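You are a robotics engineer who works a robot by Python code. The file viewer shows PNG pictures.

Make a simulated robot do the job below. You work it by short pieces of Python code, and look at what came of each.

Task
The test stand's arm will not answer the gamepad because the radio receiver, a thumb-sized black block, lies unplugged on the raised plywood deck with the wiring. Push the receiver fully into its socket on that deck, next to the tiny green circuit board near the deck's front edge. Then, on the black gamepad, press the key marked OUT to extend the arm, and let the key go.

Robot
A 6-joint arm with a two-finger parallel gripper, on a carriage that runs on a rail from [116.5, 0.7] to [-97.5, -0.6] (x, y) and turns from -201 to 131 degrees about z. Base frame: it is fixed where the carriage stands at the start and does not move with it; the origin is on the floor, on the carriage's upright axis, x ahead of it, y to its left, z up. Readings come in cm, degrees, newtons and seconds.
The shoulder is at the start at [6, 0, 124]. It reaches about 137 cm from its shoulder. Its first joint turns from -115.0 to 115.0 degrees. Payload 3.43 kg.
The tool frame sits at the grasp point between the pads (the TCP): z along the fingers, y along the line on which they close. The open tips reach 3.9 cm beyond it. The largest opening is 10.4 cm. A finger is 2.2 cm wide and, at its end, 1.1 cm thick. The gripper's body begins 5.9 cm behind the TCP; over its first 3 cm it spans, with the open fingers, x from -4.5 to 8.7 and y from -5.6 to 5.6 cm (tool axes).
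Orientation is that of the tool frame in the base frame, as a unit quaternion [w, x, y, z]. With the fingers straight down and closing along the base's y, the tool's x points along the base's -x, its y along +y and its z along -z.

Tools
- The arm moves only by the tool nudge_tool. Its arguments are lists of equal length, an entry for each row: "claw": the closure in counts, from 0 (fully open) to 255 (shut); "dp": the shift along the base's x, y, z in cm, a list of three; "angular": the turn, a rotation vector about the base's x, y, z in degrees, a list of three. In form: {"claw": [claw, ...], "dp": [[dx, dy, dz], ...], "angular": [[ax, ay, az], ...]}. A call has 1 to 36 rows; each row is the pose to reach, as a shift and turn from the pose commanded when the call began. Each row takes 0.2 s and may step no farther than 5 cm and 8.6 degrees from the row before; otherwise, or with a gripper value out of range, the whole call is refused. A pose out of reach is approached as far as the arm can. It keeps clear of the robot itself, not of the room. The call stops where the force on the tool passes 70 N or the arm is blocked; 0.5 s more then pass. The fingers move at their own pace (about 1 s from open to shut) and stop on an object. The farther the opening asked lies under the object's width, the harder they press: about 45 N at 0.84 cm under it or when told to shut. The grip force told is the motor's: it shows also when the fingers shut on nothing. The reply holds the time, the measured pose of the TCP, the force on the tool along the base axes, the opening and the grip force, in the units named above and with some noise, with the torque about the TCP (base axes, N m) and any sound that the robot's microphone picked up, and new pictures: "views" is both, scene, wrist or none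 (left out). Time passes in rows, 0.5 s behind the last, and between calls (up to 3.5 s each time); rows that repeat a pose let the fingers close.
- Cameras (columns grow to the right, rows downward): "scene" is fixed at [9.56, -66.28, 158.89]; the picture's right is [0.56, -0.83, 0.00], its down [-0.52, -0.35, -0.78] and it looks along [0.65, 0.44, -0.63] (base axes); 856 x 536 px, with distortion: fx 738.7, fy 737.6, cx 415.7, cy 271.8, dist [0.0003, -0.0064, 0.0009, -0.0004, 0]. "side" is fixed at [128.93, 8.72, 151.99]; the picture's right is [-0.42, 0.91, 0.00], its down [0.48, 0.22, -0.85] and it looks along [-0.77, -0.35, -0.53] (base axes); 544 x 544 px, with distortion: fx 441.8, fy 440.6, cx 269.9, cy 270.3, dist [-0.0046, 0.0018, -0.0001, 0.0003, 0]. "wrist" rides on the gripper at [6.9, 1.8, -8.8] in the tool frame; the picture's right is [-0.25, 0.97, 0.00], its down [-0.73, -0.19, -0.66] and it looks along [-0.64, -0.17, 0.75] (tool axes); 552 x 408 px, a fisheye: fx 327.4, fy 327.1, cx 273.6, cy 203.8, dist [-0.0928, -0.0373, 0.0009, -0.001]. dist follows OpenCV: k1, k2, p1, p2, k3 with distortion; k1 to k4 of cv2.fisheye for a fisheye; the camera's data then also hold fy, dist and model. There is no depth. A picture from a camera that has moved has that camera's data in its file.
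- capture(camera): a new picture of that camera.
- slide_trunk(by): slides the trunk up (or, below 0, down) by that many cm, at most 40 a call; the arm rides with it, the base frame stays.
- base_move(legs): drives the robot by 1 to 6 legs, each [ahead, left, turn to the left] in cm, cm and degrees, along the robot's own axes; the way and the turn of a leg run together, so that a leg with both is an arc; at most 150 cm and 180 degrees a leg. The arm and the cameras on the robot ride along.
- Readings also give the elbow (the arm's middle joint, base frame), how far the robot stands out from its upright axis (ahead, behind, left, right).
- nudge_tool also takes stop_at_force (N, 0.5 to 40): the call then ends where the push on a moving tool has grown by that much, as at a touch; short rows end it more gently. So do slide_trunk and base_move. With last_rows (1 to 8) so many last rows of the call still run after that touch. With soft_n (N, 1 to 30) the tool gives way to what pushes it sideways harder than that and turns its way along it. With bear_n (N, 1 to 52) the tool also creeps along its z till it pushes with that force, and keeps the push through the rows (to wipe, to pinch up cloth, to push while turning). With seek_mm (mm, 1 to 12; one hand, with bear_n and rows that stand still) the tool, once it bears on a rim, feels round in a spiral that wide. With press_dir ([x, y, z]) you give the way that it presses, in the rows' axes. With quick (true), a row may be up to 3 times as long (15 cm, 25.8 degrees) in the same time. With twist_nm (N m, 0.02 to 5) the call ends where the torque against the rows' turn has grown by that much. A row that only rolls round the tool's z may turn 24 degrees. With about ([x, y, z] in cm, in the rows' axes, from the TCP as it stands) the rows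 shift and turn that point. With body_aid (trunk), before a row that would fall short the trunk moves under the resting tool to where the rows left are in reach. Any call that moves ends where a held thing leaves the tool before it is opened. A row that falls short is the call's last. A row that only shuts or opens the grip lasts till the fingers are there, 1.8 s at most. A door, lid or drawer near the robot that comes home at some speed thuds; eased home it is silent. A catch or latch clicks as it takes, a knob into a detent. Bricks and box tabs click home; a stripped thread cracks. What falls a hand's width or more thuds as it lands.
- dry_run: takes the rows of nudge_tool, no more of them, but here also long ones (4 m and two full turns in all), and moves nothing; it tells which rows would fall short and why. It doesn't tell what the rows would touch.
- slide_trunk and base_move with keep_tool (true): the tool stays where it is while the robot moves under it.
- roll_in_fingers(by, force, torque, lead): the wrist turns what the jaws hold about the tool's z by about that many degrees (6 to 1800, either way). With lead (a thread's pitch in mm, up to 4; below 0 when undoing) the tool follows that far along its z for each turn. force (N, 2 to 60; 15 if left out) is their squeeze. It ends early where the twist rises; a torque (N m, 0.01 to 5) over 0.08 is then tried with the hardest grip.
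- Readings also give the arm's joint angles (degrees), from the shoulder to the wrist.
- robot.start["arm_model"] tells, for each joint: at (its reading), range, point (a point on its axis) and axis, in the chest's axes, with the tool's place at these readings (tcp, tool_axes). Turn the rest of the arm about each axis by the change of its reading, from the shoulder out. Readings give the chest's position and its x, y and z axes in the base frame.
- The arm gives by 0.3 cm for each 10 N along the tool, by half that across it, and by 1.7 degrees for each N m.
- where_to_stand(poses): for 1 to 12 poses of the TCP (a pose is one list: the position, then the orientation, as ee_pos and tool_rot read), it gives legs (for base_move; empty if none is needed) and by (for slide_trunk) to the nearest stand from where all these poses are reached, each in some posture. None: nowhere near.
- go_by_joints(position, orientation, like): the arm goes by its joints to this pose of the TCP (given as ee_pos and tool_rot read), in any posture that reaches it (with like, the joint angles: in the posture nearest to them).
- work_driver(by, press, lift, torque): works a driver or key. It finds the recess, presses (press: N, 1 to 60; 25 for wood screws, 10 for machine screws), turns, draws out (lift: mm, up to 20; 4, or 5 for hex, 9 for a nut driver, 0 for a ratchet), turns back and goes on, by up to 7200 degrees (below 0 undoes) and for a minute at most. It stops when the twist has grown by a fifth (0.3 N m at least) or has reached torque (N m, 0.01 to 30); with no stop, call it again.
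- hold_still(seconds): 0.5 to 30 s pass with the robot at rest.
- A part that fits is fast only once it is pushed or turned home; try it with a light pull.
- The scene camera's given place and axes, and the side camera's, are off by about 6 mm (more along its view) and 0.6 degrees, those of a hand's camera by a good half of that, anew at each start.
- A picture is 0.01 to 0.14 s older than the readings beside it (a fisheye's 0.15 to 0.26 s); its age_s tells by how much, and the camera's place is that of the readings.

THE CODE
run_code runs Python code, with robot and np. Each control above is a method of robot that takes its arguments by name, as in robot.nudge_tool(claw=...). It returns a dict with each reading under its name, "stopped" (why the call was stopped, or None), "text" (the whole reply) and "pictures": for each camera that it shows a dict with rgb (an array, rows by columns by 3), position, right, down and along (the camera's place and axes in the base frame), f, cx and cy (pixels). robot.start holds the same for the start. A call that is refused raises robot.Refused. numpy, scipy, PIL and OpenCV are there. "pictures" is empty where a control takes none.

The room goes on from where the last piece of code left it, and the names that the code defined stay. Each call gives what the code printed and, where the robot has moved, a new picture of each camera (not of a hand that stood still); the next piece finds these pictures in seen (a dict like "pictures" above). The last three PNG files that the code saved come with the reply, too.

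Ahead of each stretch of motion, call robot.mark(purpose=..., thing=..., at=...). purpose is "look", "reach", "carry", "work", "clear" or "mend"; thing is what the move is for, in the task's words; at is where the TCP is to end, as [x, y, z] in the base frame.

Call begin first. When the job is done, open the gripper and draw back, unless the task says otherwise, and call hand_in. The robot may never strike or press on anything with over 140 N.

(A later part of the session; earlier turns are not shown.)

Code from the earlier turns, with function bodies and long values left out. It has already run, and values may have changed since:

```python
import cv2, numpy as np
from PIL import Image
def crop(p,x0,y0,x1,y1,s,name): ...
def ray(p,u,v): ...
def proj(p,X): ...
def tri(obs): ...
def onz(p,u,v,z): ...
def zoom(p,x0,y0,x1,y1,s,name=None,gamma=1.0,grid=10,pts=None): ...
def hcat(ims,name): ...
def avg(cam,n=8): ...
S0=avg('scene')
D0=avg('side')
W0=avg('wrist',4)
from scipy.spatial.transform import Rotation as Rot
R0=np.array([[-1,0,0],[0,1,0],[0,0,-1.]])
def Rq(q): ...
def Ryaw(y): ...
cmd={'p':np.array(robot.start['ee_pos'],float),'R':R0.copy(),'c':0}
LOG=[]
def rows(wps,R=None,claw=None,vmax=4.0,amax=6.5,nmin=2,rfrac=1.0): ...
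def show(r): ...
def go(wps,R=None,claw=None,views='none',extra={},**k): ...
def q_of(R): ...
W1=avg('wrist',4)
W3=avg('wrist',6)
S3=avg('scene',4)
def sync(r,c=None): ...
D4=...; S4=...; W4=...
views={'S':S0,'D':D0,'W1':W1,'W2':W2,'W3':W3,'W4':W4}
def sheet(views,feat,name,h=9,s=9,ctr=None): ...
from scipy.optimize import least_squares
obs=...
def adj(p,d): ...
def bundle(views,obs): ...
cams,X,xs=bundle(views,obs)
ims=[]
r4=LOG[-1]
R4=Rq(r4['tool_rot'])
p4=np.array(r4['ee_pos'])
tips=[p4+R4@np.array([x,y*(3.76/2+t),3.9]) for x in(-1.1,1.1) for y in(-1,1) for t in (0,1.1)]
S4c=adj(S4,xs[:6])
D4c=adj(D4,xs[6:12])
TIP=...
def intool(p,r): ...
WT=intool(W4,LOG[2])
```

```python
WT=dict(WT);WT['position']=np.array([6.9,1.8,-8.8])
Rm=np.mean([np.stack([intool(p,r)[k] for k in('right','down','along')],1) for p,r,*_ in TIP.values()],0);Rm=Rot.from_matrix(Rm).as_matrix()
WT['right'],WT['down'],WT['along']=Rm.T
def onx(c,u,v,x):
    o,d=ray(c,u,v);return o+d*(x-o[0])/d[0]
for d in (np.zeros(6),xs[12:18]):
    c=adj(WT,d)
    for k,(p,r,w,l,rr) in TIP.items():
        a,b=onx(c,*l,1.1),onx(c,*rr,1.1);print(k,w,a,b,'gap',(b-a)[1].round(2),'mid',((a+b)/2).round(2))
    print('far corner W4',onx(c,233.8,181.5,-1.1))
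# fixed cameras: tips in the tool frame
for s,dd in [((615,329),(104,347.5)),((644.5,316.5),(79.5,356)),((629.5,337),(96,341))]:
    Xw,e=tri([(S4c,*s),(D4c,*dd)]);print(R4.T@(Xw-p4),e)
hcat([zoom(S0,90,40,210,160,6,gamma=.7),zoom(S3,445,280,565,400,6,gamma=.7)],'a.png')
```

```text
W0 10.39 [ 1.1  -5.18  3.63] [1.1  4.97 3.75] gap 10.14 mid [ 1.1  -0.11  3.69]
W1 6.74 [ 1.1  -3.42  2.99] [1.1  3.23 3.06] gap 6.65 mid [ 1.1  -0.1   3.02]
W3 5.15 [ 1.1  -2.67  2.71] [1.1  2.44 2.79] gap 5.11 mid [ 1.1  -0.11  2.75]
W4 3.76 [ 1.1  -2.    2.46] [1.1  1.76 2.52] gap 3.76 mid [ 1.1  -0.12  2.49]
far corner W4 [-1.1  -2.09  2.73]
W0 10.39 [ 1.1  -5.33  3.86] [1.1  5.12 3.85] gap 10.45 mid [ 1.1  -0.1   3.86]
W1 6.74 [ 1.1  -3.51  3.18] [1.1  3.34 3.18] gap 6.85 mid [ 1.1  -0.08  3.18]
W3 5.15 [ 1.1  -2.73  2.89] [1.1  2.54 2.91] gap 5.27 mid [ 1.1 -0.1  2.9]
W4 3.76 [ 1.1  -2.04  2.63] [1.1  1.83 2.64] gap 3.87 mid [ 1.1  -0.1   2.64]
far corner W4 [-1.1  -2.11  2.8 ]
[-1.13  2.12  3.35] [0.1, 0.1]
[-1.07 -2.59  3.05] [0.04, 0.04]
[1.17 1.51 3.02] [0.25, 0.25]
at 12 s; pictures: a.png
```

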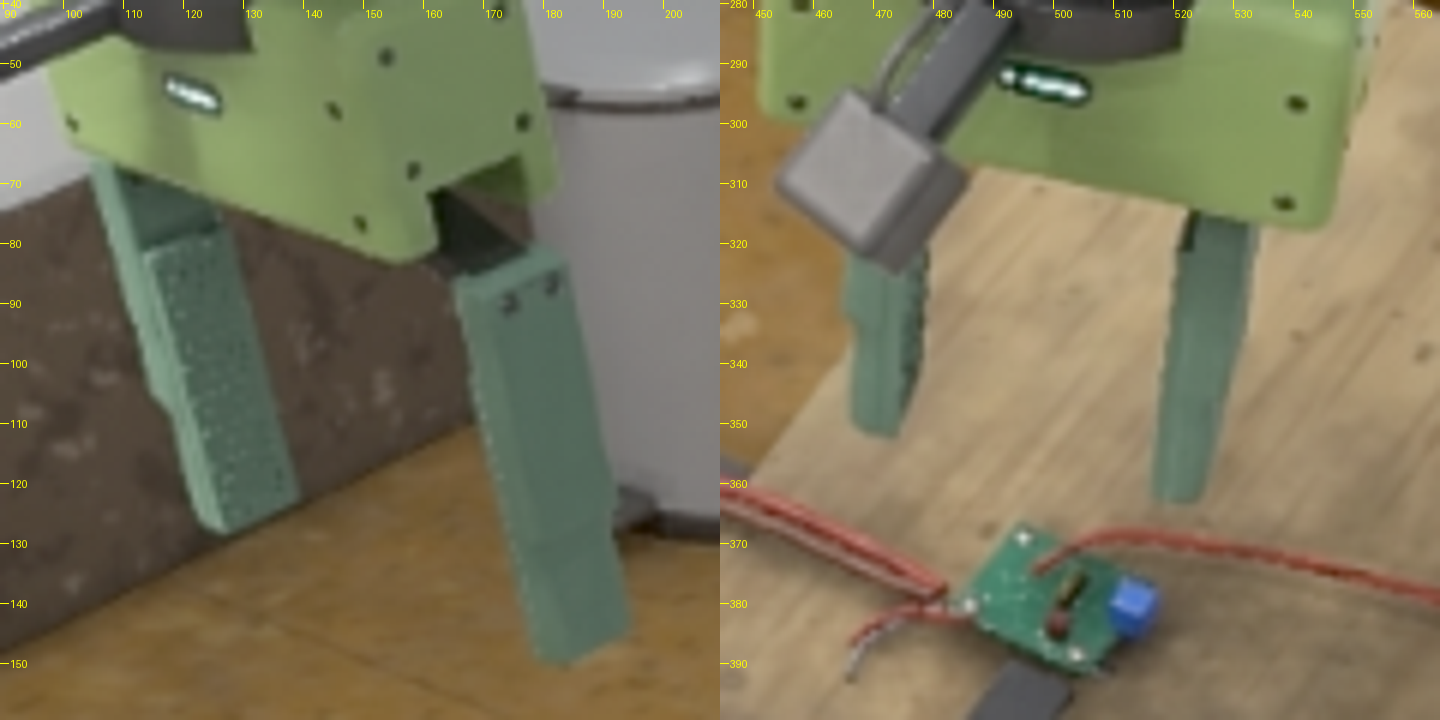

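```python
def tipz(w): return 3.9-0.184*(10.4-w)
def bundle(views,obs):
    names=sorted({k for o in obs.values() for k in o});wn=[v for v in obs if v[0]=='W']
    X0=np.array([tri([(views[v],*o[n]) for v,o in obs.items() if n in o])[0] for n in names])
    def unpack(x):
        cams={'S':adj(views['S'],x[0:6]),'D':adj(views['D'],x[6:12])}
        for i,v in enumerate(wn): cams[v]=adj(adj(views[v],x[12:18]),x[18+6*i:24+6*i])
        return cams,dict(zip(names,x[18+6*len(wn):].reshape(-1,3)))
    def res(x):
        cams,X=unpack(x);r=[]
        for v,o in obs.items():
            r.append(((proj(cams[v],[X[n] for n in o])-np.array(list(o.values())))/0.4).ravel())
        c=adj(WT,x[12:18])
        for k,(p,rr_,w,l,rr) in TIP.items():
            r.append((proj(c,[[1.1,-w/2-.04,tipz(w)],[1.1,w/2+.04,tipz(w)]])-np.array([l,rr])).ravel()/1.5)
        r+= [x[0:12]/np.array([.4,.4,.6,.4,.4,.4]*2),x[12:18]/np.array([.22,.22,.3,.25,.25,.25]),x[18:18+6*len(wn)]/np.array([.06,.06,.06,.12,.12,.12]*len(wn))]
        return np.concatenate(r)
    s=least_squares(res,np.r_[np.zeros(18+6*len(wn)),X0.ravel()],loss='soft_l1',f_scale=2)
    cams,X=unpack(s.x)
    print('S',s.x[:6],'D',s.x[6:12],'W',s.x[12:18]);print(s.x[18:18+6*len(wn)].reshape(-1,6))
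    for v,o in obs.items(): print(v,'rms',np.sqrt(np.mean((proj(cams[v],[X[n] for n in o])-np.array(list(o.values())))**2)).round(2),end='; ')
    return cams,X,s.x
obs['S'].update(s1=(495,405.5),s2=(485,400),s3=(493,388.8),s4=(503.3,394))
obs['W3'].update(s1=(238.8,56),s2=(266.3,55.3),s3=(266.2,88),s4=(240.3,88.3))
obs['W1'].update(s1=(95.2,109),s2=(108.5,104.2),s3=(115,124.5),s4=(102,129.2))
cams,X,xs=bundle(views,obs);print()
for n in X: print(n,X[n])
sock=np.mean([X[k] for k in('s1','s2','s3','s4')],0);dv=X['s4']-X['s1']+X['s3']-X['s2'];print('socket',sock,np.degrees(np.arctan2(dv[1],dv[0])))
# receiver: fit a rounded box to its outline
from scipy import ndimage as ndi
def boxpts(c,yaw,dim,rad=0.12):
    sg=np.array([[i,j,k] for i in(-1,1) for j in(-1,1) for k in(-1,1)])
    dirs=np.array([[a,b,d] for a in(0,.5,1) for b in(0,.5,1) for d in(0,.5,1) if max(a,b,d)==1]);dirs/=np.linalg.norm(dirs,axis=1)[:,None]
    Pp=np.concatenate([s*(np.array(dim)/2-rad+rad*dirs) for s in sg])
    Rm=yaw if np.ndim(yaw)==2 else Rot.from_euler('z',yaw,degrees=True).as_matrix()
    return Pp@Rm.T+c
def outline(p,box,seed,thr=None,s=6):
    x0,y0,x1,y1=box;g=cv2.resize(p['rgb'][y0:y1,x0:x1,0].astype(np.float32),None,fx=s,fy=s,interpolation=cv2.INTER_CUBIC)
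    if thr is None: thr=(np.percentile(g,5)+np.percentile(g,60))/2
    l,_=ndi.label(g<thr);m=ndi.binary_fill_holes(l==l[int((seed[1]-y0+.5)*s),int((seed[0]-x0+.5)*s)])
    c=max(cv2.findContours(m.astype(np.uint8),cv2.RETR_EXTERNAL,cv2.CHAIN_APPROX_NONE)[0],key=len)[:,0].astype(float)
    return (c+.5)/s-.5+[x0,y0]
ang=np.radians(np.arange(0,360,10));DIR=np.stack([np.cos(ang),np.sin(ang)],1)
OL={'S':outline(S0,(612,330,648,366),(628,350)),'D':outline(D0,(82,352,108,378),(95,366)),'W4':outline(W4,(240,75,295,155),(268,120)),'W1':outline(W1,(72,235,105,272),(89,253))}
def res(x):
    B=boxpts(x[:3],x[3],x[4:7]);return np.concatenate([(proj(cams[v],B)@DIR.T).max(0)-(o@DIR.T).max(0) for v,o in OL.items()])
s=least_squares(res,[84.3,-50.3,88.4,61,2.1,1.2,2.7],loss='soft_l1',f_scale=.5);rec=s.x;print('receiver',rec,np.std(s.fun))
B=boxpts(rec[:3],rec[3],rec[4:7])
def hull(c,B): return cv2.convexHull(proj(c,B).astype(np.float32))[:,0]
hcat([zoom(S0,612,330,648,366,12,gamma=.6,pts=hull(cams['S'],B)),zoom(D0,82,352,108,378,14,gamma=.6,pts=hull(cams['D'],B)),zoom(W4,240,75,295,155,8,gamma=.6,pts=hull(cams['W4'],B))],'a.png')
```

```text
S [ 0.32 -0.17  0.17 -0.23 -0.25 -0.07] D [ 0.06  0.08  0.44 -0.3  -0.05 -0.2 ] W [ 0.12 -0.12 -0.22 -0.21 -0.06  0.41]
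[[-0.    0.04  0.01 -0.08 -0.01  0.01]
 [ 0.02 -0.03 -0.03  0.   -0.03 -0.03]
 [-0.01 -0.04  0.03  0.03  0.08 -0.03]
 [-0.01  0.02 -0.02  0.   -0.06  0.15]]
S rms 0.2; D rms 0.21; W1 rms 0.16; W2 rms 0.2; W3 rms 0.2; W4 rms 0.15; 
blue [ 70.94 -39.85  88.24]
ds [ 91.52 -41.59  86.84]
g1 [ 69.47 -39.32  87.48]
g2 [ 69.47 -36.72  87.5 ]
g3 [ 71.87 -36.69  87.47]
g4 [ 71.87 -39.29  87.49]
kDN [ 59.24 -41.78  91.59]
kIN [ 57.68 -37.67  91.6 ]
kP [ 59.66 -39.3   91.57]
kd [ 55.7  -37.79  91.58]
ke [ 57.07 -40.25  91.61]
kf [ 57.63 -43.    91.6 ]
led [ 56.04 -40.64  91.17]
mcu1 [ 82.68 -50.42  87.4 ]
mcu2 [ 74.96 -50.5   87.4 ]
s1 [ 66.65 -39.72  87.16]
s2 [ 66.66 -38.13  87.09]
s3 [ 68.77 -38.11  87.24]
s4 [ 68.76 -39.66  87.32]
socket [ 67.71 -38.91  87.2 ] 1.048785169235411
receiver [ 84.43 -50.47  88.2   60.91   2.79   1.43   2.37] 1.5774655865080371
at 12 s; pictures: a.png
```

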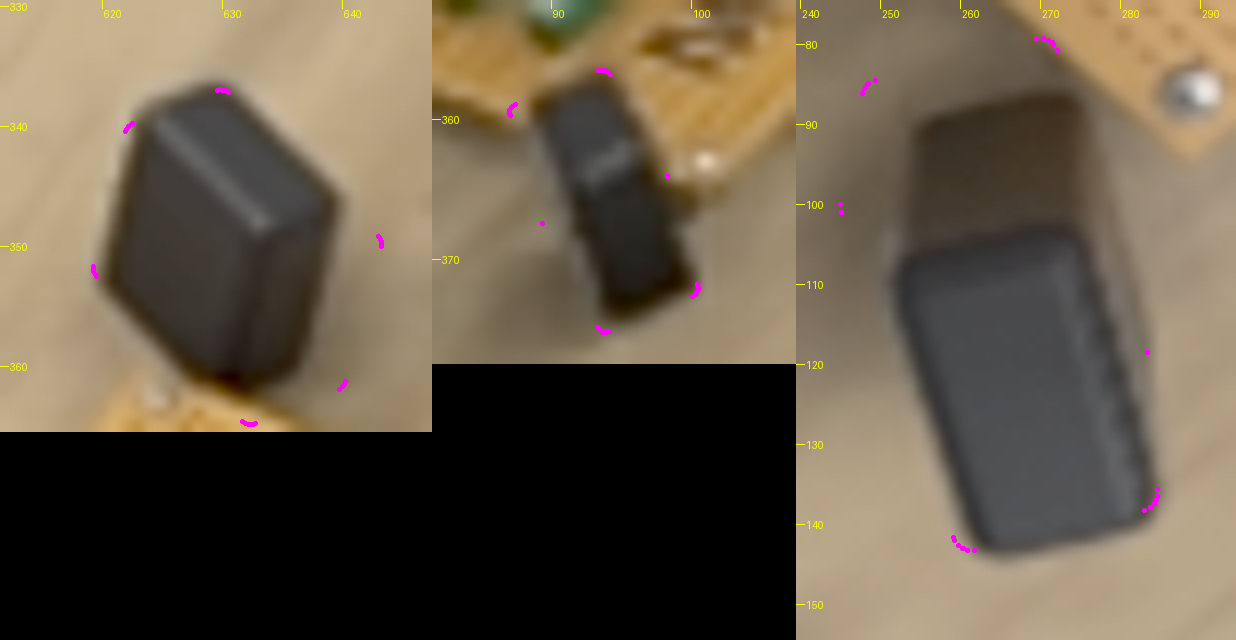

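```python
print(S0['rgb'][355,616:645,0],D0['rgb'][370,86:104,0],W4['rgb'][98,244:284,0],W4['rgb'][125,248:290,0],W1['rgb'][253,74:102,0])
OL={'S':outline(S0,(612,330,648,366),(628,350),52),'D':outline(D0,(82,352,108,378),(95,366),40),'W4':outline(W4,(240,75,295,155),(268,120),48),'W1':outline(W1,(72,235,105,272),(89,253),50)}
s=least_squares(res,[84.3,-50.3,88.4,61,2.1,1.2,2.7],loss='soft_l1',f_scale=.5);rec=s.x;print('receiver',rec,np.std(s.fun))
B=boxpts(rec[:3],rec[3],rec[4:7])
hcat([zoom(S0,612,330,648,366,12,gamma=.6,pts=hull(cams['S'],B)),zoom(D0,82,352,108,378,14,gamma=.6,pts=hull(cams['D'],B)),zoom(W4,240,75,295,155,8,gamma=.6,pts=hull(cams['W4'],B))],'a.png')
```

```text
[147 141 134 126 120  84  36  20  21  21  22  23  24  24  23  20  16  16
  21  21  20  20  45  80  84  91  98 103 108] [ 90  83  76  69  60  54  56  20  10  10  11  10  10  16  60  97 100 103] [ 66  63  60  56  56  56  55  54  50  44  35  29  26  26  27  26  26  26
  27  27  28  28  29  30  30  31  31  31  32  33  38  47  57  66  75  87
 100 108 110 111] [117 118 118 118 116 113 103  76  42  22  22  29  33  35  34  34  35  36
  35  35  36  35  36  36  36  36  35  36  40  43  45  42  33  32  49  73
  99 123 133 136 134 134] [127 128 132 136 133 112  58  24  21  21  22  21  20  21  21  20  21  21
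  20  20  19  20  29  44  68  94 112 121]
receiver [ 84.43 -50.28  88.3   58.71   2.32   1.24   2.51] 0.4616542502637845
at 12 s; pictures: a.png
```

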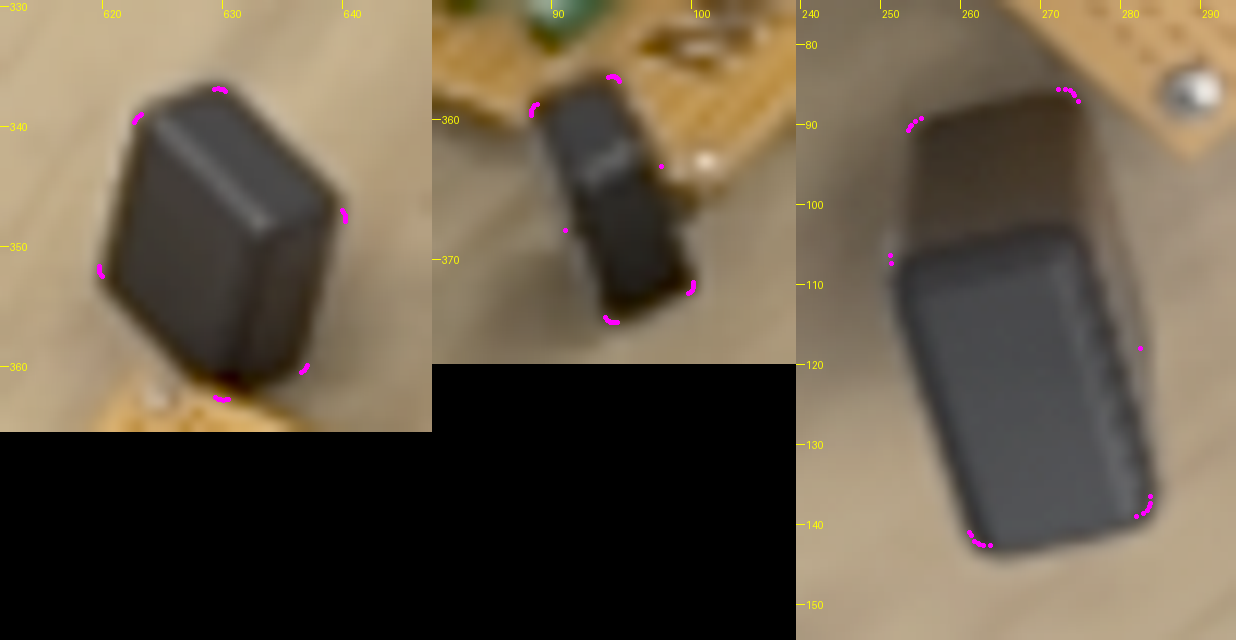

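```python
WT['position']=np.array([6.86,1.75,-8.75])
cams,X,xs=bundle(views,obs);print()
sock=np.mean([X[k] for k in('s1','s2','s3','s4')],0)
s=least_squares(res,[84.3,-50.3,88.4,61,2.1,1.2,2.7],loss='soft_l1',f_scale=.5);rec=s.x;print('receiver',rec,'socket',sock)
zt=rec[2]+rec[6]/2-0.05
E=[onz(cams['W4'],*uv,zt) for uv in [(251.6,111),(261,141),(275.3,105),(284,135)]]
for a,b in((0,1),(2,3)): d=E[b]-E[a];print('edge heading',np.degrees(np.arctan2(d[1],d[0])))
print('top centre',np.mean(E,0))
def toolpose(p):
    C=np.stack([p['right'],p['down'],p['along']],1);Ct=np.stack([WT['right'],WT['down'],WT['along']],1)
    R=Rot.from_matrix(C@Ct.T).as_matrix();return p['position']-R@WT['position'],R
t,R=toolpose(W4);print('tcp',t,Rot.from_matrix(R@R0.T).as_euler('zyx',degrees=True),'cmd',cmd['p'])
print('tcp3',toolpose(W3)[0])
```

```text
S [ 0.26 -0.17  0.08 -0.22 -0.25 -0.04] D [ 0.07  0.07  0.4  -0.29 -0.02 -0.18] W [ 0.16 -0.12 -0.28 -0.2  -0.09  0.43]
[[-0.    0.04  0.01 -0.08 -0.02  0.  ]
 [ 0.02 -0.03 -0.03  0.   -0.03 -0.03]
 [-0.02 -0.05  0.03  0.03  0.07 -0.03]
 [-0.    0.03 -0.01 -0.01 -0.06  0.16]]
S rms 0.2; D rms 0.21; W1 rms 0.16; W2 rms 0.2; W3 rms 0.2; W4 rms 0.15; 
receiver [ 84.38 -50.27  88.32  58.67   2.32   1.24   2.52] socket [ 67.66 -38.88  87.23]
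edge heading 59.580632453627594
edge heading 60.47668217396497
top centre [ 84.4  -50.25  89.53]
tcp [ 84.01 -50.44  95.79] [60.97 -0.03 -0.11] cmd [ 84.1  -50.45  96.  ]
tcp3 [ 69.09 -37.77  96.89]
at 12 s; pictures: none, as the robot has not moved
```

```python
robot.mark(purpose='reach',thing='radio receiver',at=[84.4,-50.27,90.4])
a,p,R,c=rows([[84.44,-50.33,93.5],[84.45,-50.34,90.52]],Ryaw(59.9),192,vmax=1.3)
r=robot.nudge_tool(**a,views='none');cmd.update(p=p,R=R,c=c);show(r);LOG.append(r)
W5=avg('wrist',4);S5=avg('scene',4);D5=avg('side',4)
t,R=toolpose(W5);print('tcp',t)
hcat([zoom(S5,600,315,670,380,8,gamma=.6),zoom(D5,70,335,120,385,10,gamma=.6)],'a.png')
zoom(W5,190,100,370,260,6,'b.png',gamma=.6)
```

```text
t 14.4 pos [84.54, -50.23, 90.63] yaw,p,r [60.26  0.04 -0.16] F [0.4, 0.4, -0.1] M [-0.02, 0.02, -0.01] w 2.61 gf 0.1 stopped None
tcp [ 84.47 -50.27  90.55]
at 14 s; pictures: scene, wrist, side, a.png, b.png
```

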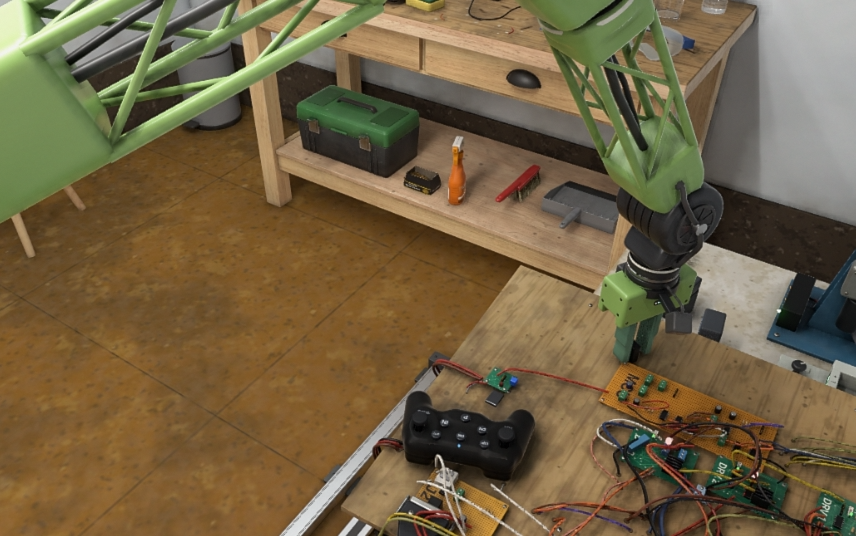

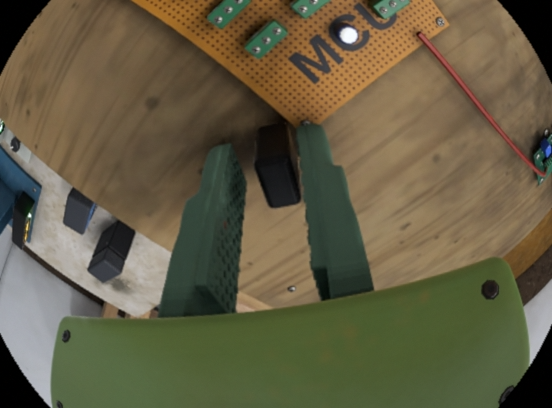

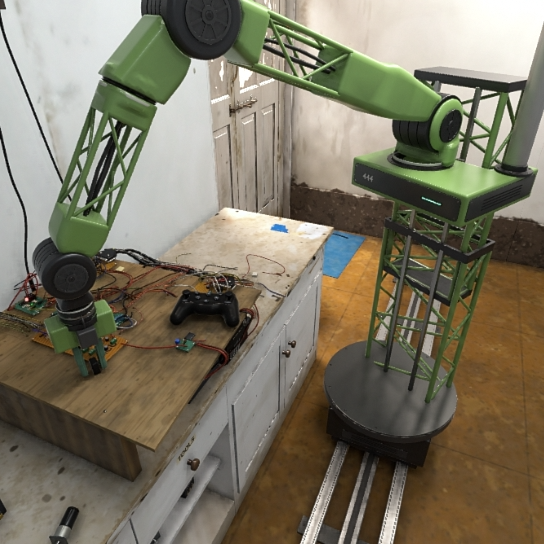

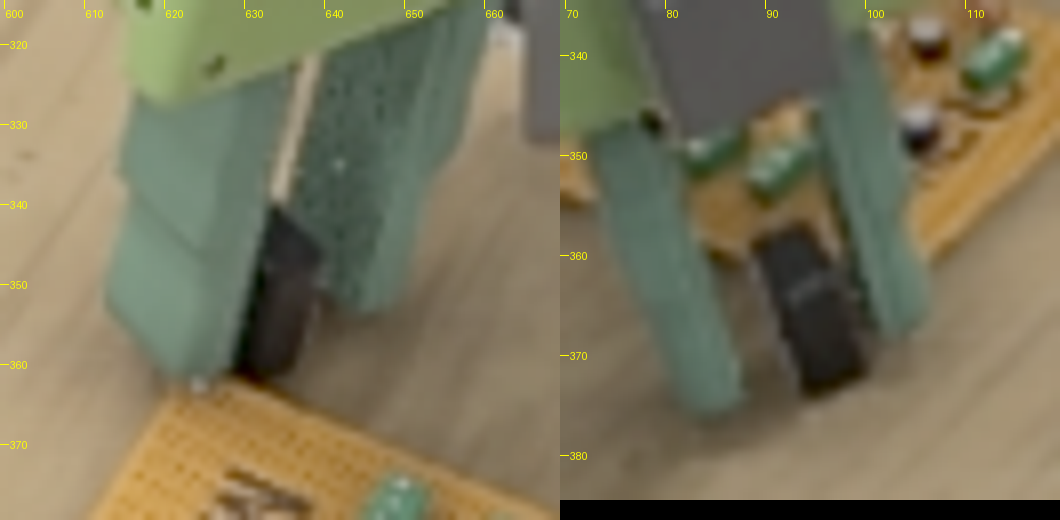

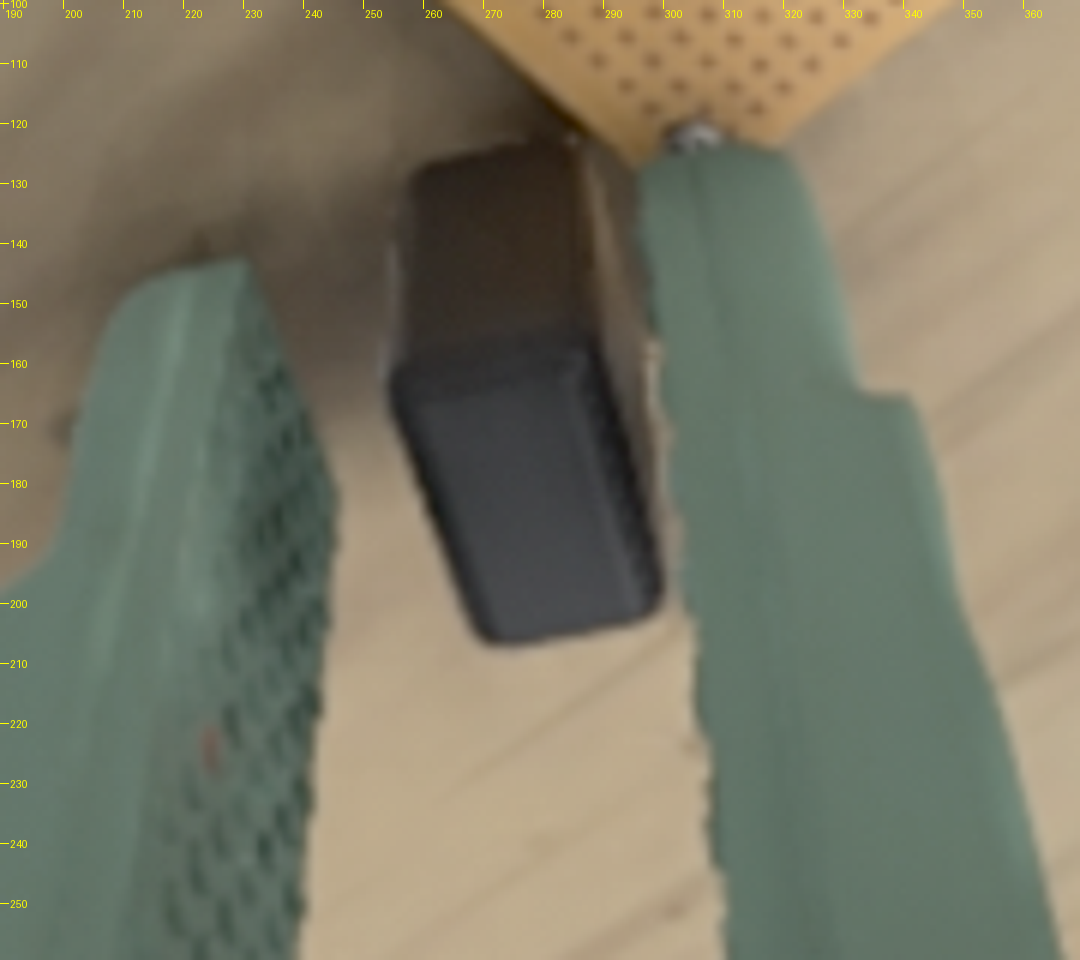

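```python
CT=adj(WT,xs[12:18])
o5=outline(W5,(248,112,302,215),(275,180),42)
def fit_in_tool(o,z0,dim,free_z=False):
    def rs(x):
        B=boxpts(np.array([x[0],x[1],x[3]]),x[2],dim);return np.r_[(proj(CT,B)@DIR.T).max(0)-(o@DIR.T).max(0),(x[3]-z0)/(1 if free_z else .02)]
    s=least_squares(rs,[0,0,0,z0],loss='soft_l1',f_scale=.5);return s.x,np.std(s.fun)
x,e=fit_in_tool(o5,90.55-88.32,[2.25,1.22,2.55]);print(x,e)
corr=cmd['R']@np.array([np.clip(x[0],-.15,.15),np.clip(x[1],-.15,.15),0.1]);print(corr)
robot.mark(purpose='reach',thing='radio receiver',at=(cmd['p']+corr).round(2).tolist())
r=robot.nudge_tool(claw=[205,220,255,255],dp=[corr.tolist()]*4,angular=[[0,0,0]]*4,views='none');cmd['p']=cmd['p']+corr;cmd['c']=255;show(r);LOG.append(r)
W6=avg('wrist',4)
zoom(W6,190,100,370,260,6,'b.png',gamma=.6)
```

```text
[ 0.85  0.46 -0.62  0.93] 10.931094412698432
[-0.2  -0.05 -0.1 ]
t 15.7 pos [84.17, -50.21, 90.4] yaw,p,r [60.26  0.04 -0.16] F [-0.9, -0.5, 0.2] M [0.01, -0.03, -0.02] w 1.4 gf 41.5 stopped None
at 16 s; pictures: scene, wrist, side, b.png
```

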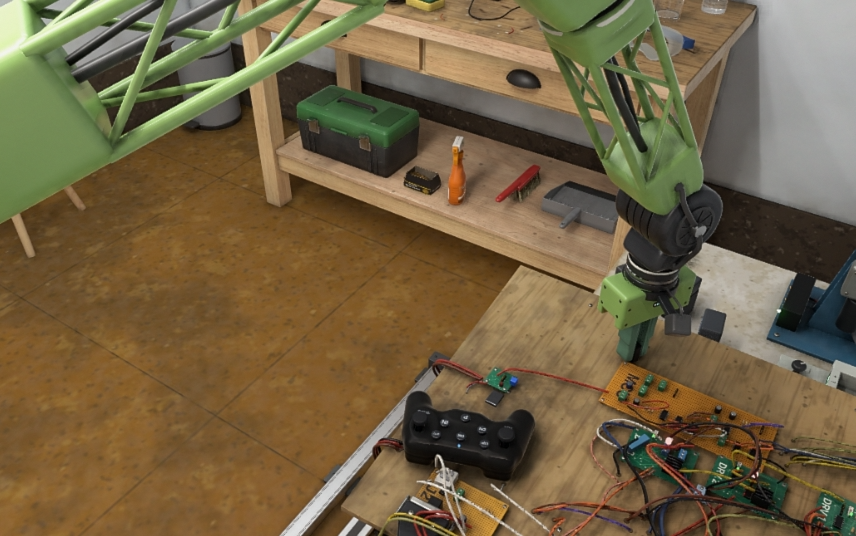

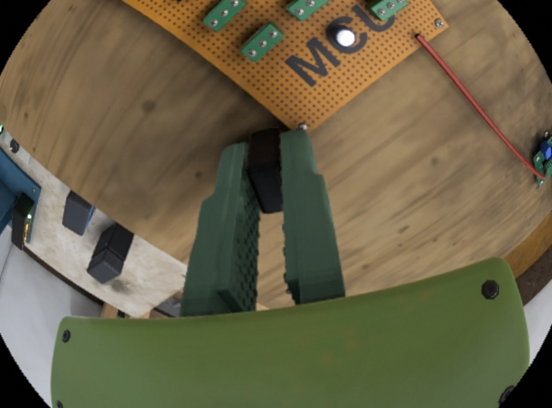

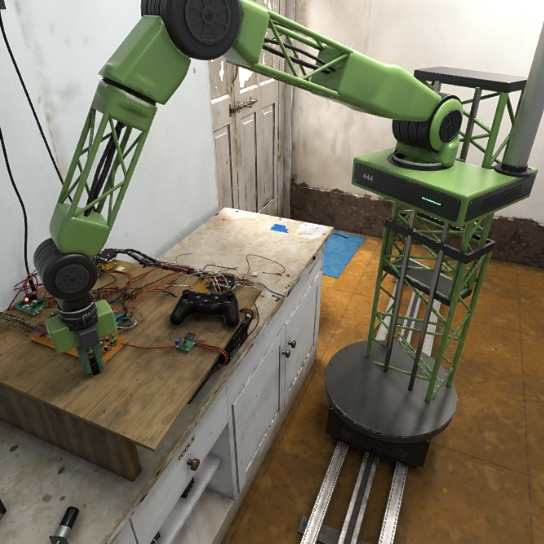

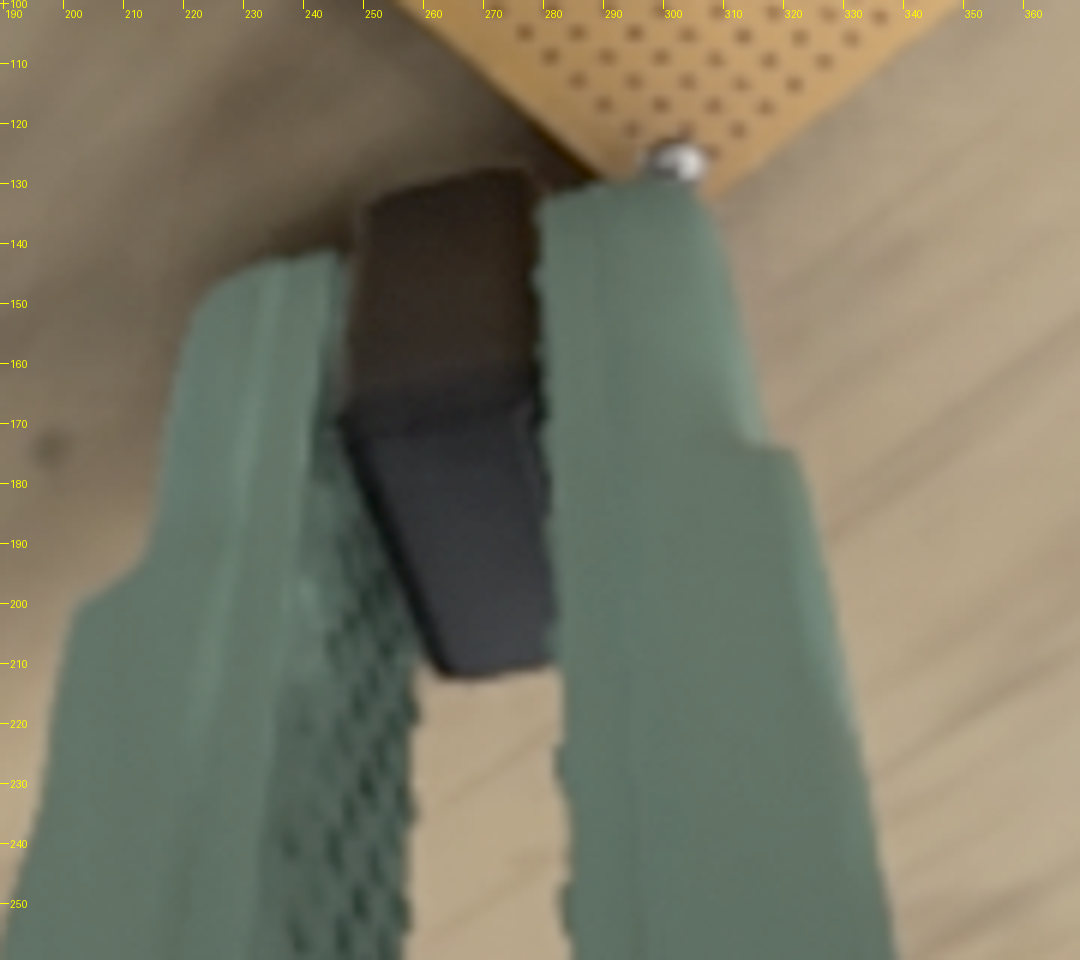

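```python
robot.mark(purpose='carry',thing='radio receiver',at=[67.5,-38.9,91.9])
wp=[[84.1,-50.3,92.8],[81.5,-48.5,94.8],[70.5,-40.9,94.8],[67.75,-39.1,93.3],[67.5,-38.95,91.9]]
a,_,_,_=rows(wp,Ryaw(1.0),255,vmax=2.6)
# hold the heading until the block is off the deck
n=len(a['dp']);t=np.clip((np.arange(1,n+1)/n-0.15)/0.7,0,1);e=3*t**2-2*t**3
rv=Rot.from_matrix(Ryaw(1.0)@cmd['R'].T).as_rotvec(degrees=True);a['angular']=(e[:,None]*rv).round(3).tolist()
d=robot.dry_run(**a)['text'];print(n,d,np.abs(np.diff(e)).max()*59)
if 'every row' in d:
    r=robot.nudge_tool(**a,views='none');cmd.update(p=np.array(wp[-1]),R=Ryaw(1.0));show(r);LOG.append(r)
    W7=avg('wrist',6);S7=avg('scene',6);D7=avg('side',6)
    hcat([zoom(S7,465,350,535,420,10,gamma=.6),zoom(D7,160,305,215,360,12,gamma=.6)],'a.png')
    zoom(W7,200,70,350,220,7,'b.png',gamma=.55)
```

```text
15 every row is in reach 8.40308821941474
t 19.2 pos [67.35, -38.74, 91.78] yaw,p,r [ 0.8  -0.12 -0.11] F [-0.4, -0.9, 0.7] M [-0.04, 0.0, -0.02] w 1.4 gf 41.5 stopped None
at 19 s; pictures: scene, wrist, side, a.png, b.png
```

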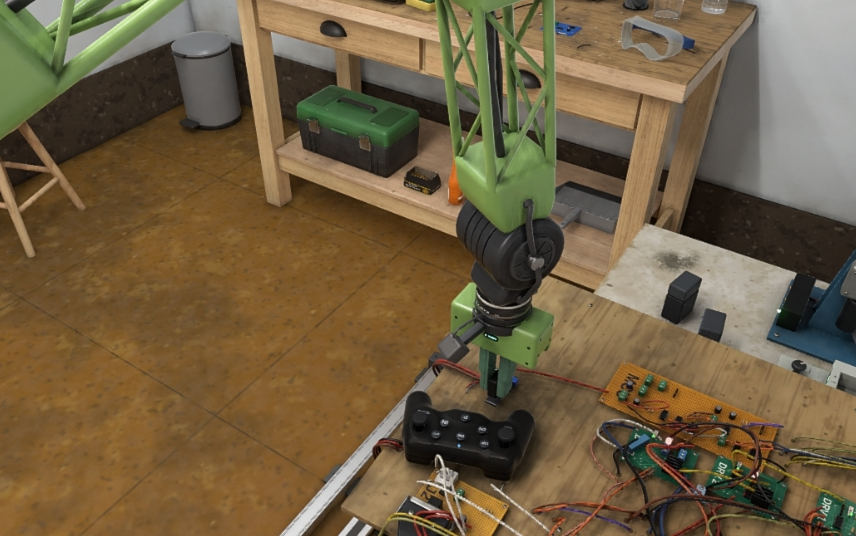

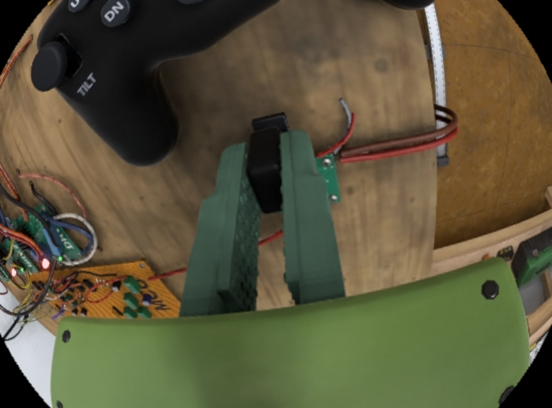

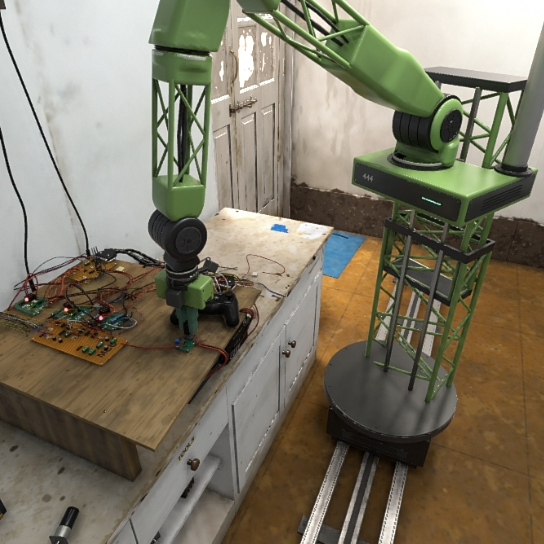

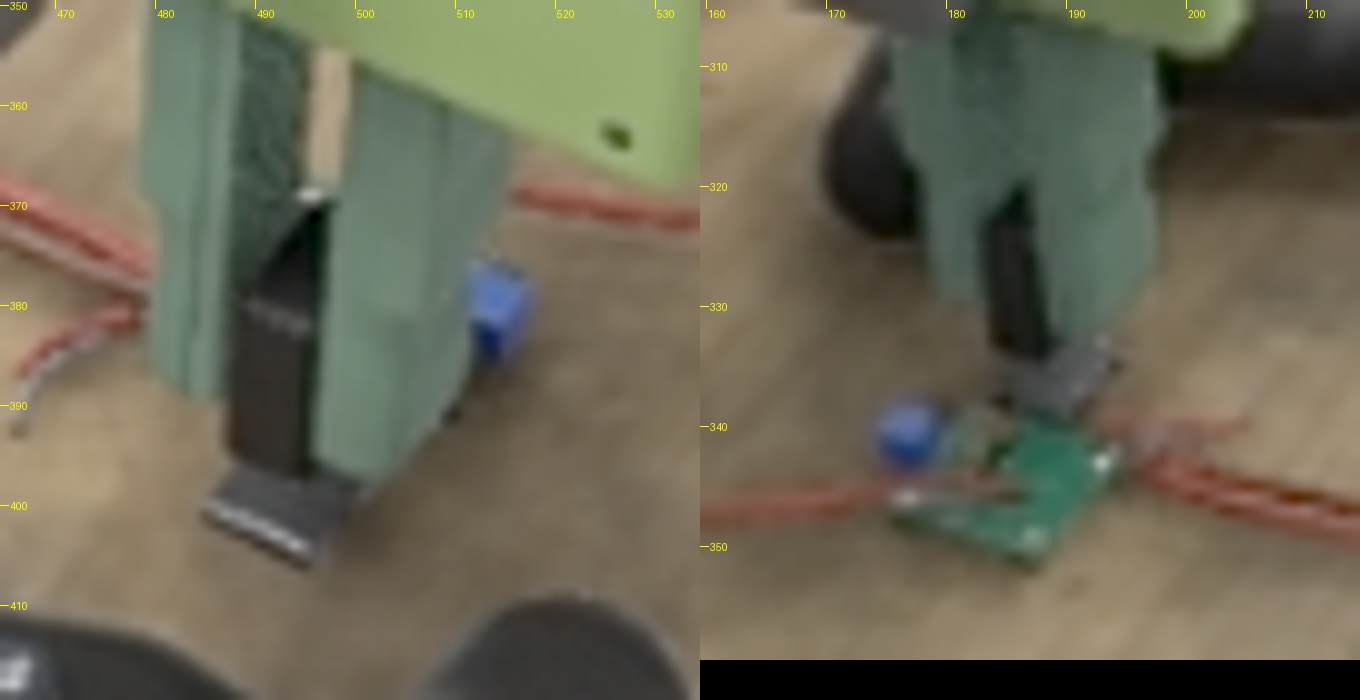

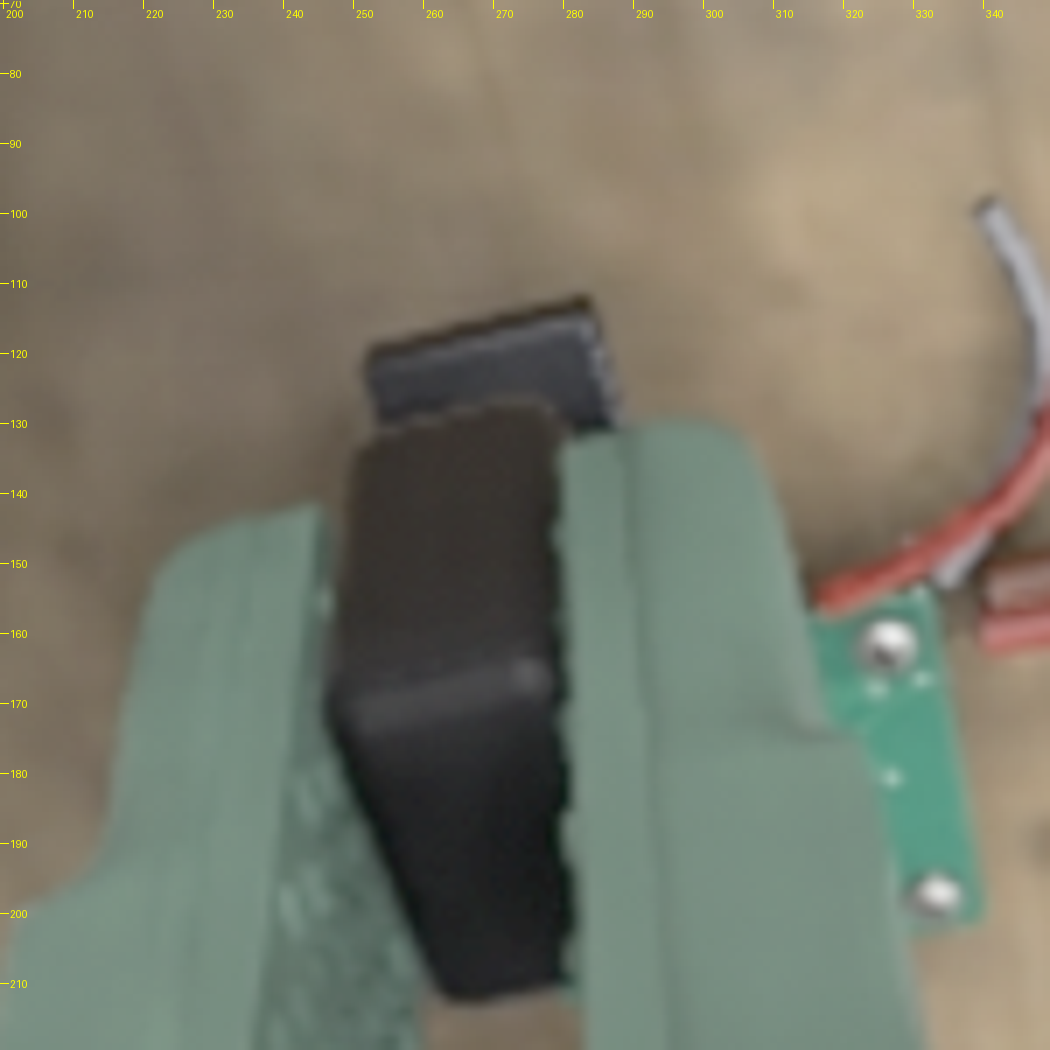

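```python
views['W7']=W7;obs['W7']=dict(s1=(251.6,121),s2=(284,113.7),g2=(326.3,162),g3=(333.6,197.3))
zoom(W7,40,0,220,60,6,'a.png',grid=10)
cams,X,xs=bundle(views,obs);print()
CT=adj(WT,xs[12:18])
sock=np.mean([X[k] for k in('s1','s2','s3','s4')],0)
for k in('s1','s2','s3','s4','g1','g2','g3','g4','ds'):print(k,X[k])
c7=cams['W7'];C=np.stack([c7['right'],c7['down'],c7['along']],1);Ct=np.stack([CT['right'],CT['down'],CT['along']],1)
R7=Rot.from_matrix(C@Ct.T).as_matrix();t7=c7['position']-R7@CT['position'];print('tcp',t7,Rot.from_matrix(R7@R0.T).as_euler('zyx',degrees=True))
st=R7.T@(sock-t7);print('socket in tool',st,[R7.T@(X[k]-t7) for k in('s1','s2','s3','s4')])
t6,_=toolpose(W6);print('tcp at grasp',t6)
def onzt(u,v,z):
    o,d=ray(CT,u,v);return o+d*(z-o[2])/d[2]
for zb in(3.3,3.4,3.5):
    print(zb,'near bottom',onzt(264.5,129.2,zb-.03),'near top',onzt(262,168,zb-2.55+.04),'far top',onzt(272,211.5,zb-2.55+.03),'left edge',onzt(247,171,zb-2.5),onzt(261.7,210,zb-2.5))
B=boxpts(np.array([-.1,0,3.4-1.275]),0,[2.2,1.3,2.55])@R7.T+t7
hcat([zoom(adj(S7,xs[:6]),475,360,515,410,14,gamma=.6,pts=proj(adj(S7,xs[:6]),B)),zoom(D7,172,315,202,345,20,gamma=.6,pts=proj(adj(D7,xs[6:12]),B)),zoom(W7,235,105,300,220,6,gamma=.6,pts=proj(c7,B))],'b.png')
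```

```text
S [ 0.27 -0.16  0.1  -0.19 -0.26 -0.  ] D [ 0.07  0.06  0.41 -0.31 -0.01 -0.18] W [ 0.15 -0.14 -0.26 -0.26 -0.06  0.48]
[[ 0.    0.05  0.01 -0.09  0.    0.01]
 [ 0.03 -0.02 -0.03 -0.01 -0.02 -0.03]
 [ 0.   -0.04  0.03  0.02  0.1  -0.01]
 [ 0.    0.04 -0.01 -0.03 -0.05  0.16]
 [-0.06 -0.01  0.    0.02 -0.07 -0.01]]
S rms 0.2; D rms 0.22; W1 rms 0.18; W2 rms 0.19; W3 rms 0.22; W4 rms 0.14; W7 rms 0.2; 
s1 [ 66.62 -39.64  87.17]
s2 [ 66.64 -38.08  87.12]
s3 [ 68.74 -38.05  87.27]
s4 [ 68.74 -39.6   87.34]
g1 [ 69.44 -39.26  87.51]
g2 [ 69.45 -36.66  87.54]
g3 [ 71.84 -36.62  87.5 ]
g4 [ 71.85 -39.23  87.52]
ds [ 91.5  -41.55  86.87]
tcp [ 67.38 -38.89  91.77] [ 0.78 -0.16 -0.49]
socket in tool [-0.29  0.09  4.55] [array([ 0.79, -0.69,  4.61]), array([0.75, 0.86, 4.65]), array([-1.36,  0.87,  4.5 ]), array([-1.33, -0.68,  4.44])]
tcp at grasp [ 84.27 -50.28  90.36]
3.3 near bottom [ 0.89 -0.01  3.27] near top [ 0.65 -0.13  0.79] far top [-1.49 -0.34  0.78] left edge [ 0.66 -0.69  0.8 ] [-1.32 -0.72  0.8 ]
3.4 near bottom [ 0.84 -0.03  3.37] near top [ 0.59 -0.15  0.89] far top [-1.57 -0.36  0.88] left edge [ 0.6  -0.72  0.9 ] [-1.4  -0.75  0.9 ]
3.5 near bottom [ 0.79 -0.04  3.47] near top [ 0.52 -0.17  0.99] far top [-1.66 -0.39  0.98] left edge [ 0.53 -0.75  1.  ] [-1.49 -0.78  1.  ]
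at 19 s; pictures: a.png, b.png
```

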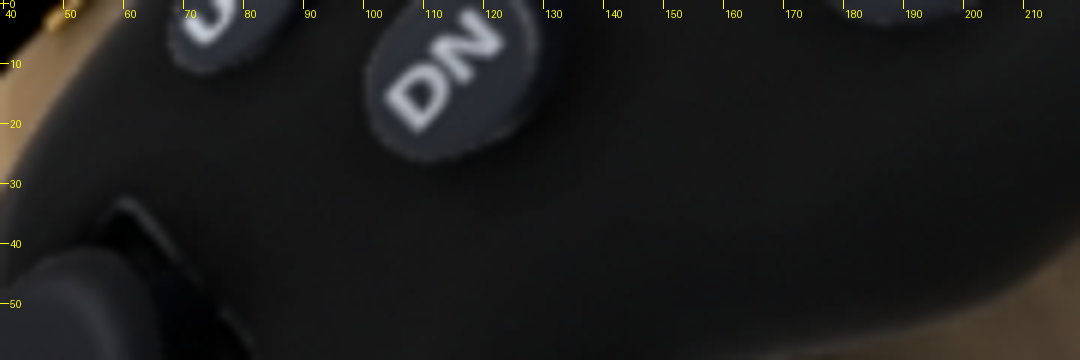

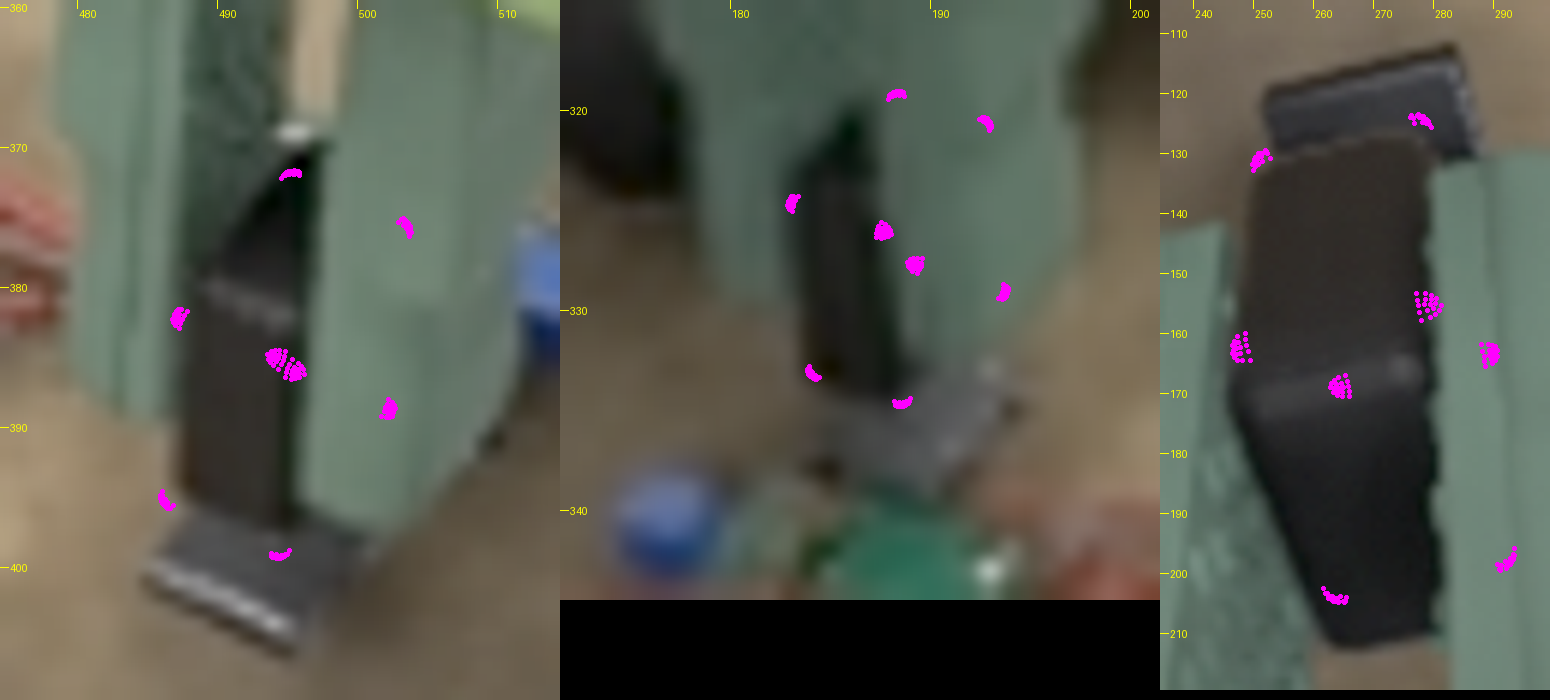

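```python
robot.mark(purpose='work',thing='radio receiver into its socket',at=[67.46,-38.8,90.3])
zs=[-.3,-.6,-.85,-1.0,-1.15,-1.3,-1.45,-1.6,-1.75,-1.9]
dp=[[.08*min(1,(i+1)/2),.09*min(1,(i+1)/2),z] for i,z in enumerate(zs)]
r=robot.nudge_tool(claw=[255]*len(dp),dp=dp,angular=[[0,0,0.1]]*len(dp),stop_at_force=8,views='none');print(r['text']);LOG.append(r)
W8=avg('wrist',6);S8=avg('scene',6);D8=avg('side',6)
print(toolpose(W8)[0])
hcat([zoom(S8,465,355,535,425,10,gamma=.6),zoom(D8,160,305,215,360,12,gamma=.6)],'a.png')
zoom(W8,200,70,350,220,7,'b.png',gamma=.55)
```

```text
time_s: 21.2
ee_pos: [67.37, -38.89, 90.75]
tool_rot: [-0.002, -0.008, 1.0, 0.001]
force: [-3.0, 3.1, 0.3]
moment: [0.08, 0.04, 0.01]
grip_width: 1.4
grasp_force: 41.6
joint angles: [0.4, 57.6, 0.0, 114.3, -0.2, 8.4, -30.6]
elbow: [58.05, -33.16, 156.99]
joints allow a turn about the tool's z of: [200.0, -140.0]
trunk travel left (down, up): [-85.6, 13.4]
robot x, y, heading: [-0.1, 0.46, -29.4]
stands out: [127.7, 111.2, 81.2, 71.7]
chest position: [-0.04, 0.07, 124.0]
chest axes: [[0.8701, -0.493, 0.0002], [0.493, 0.8701, 0.0], [-0.0001, 0.0001, 1.0]]
heard: snap
stopped in row 8: the force on the tool changed by as much as was asked; the commanded pose now lies on the row's line, as far along as the tool got
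[ 67.57 -38.73  90.76]
at 21 s; pictures: scene, wrist, side, a.png, b.png
```

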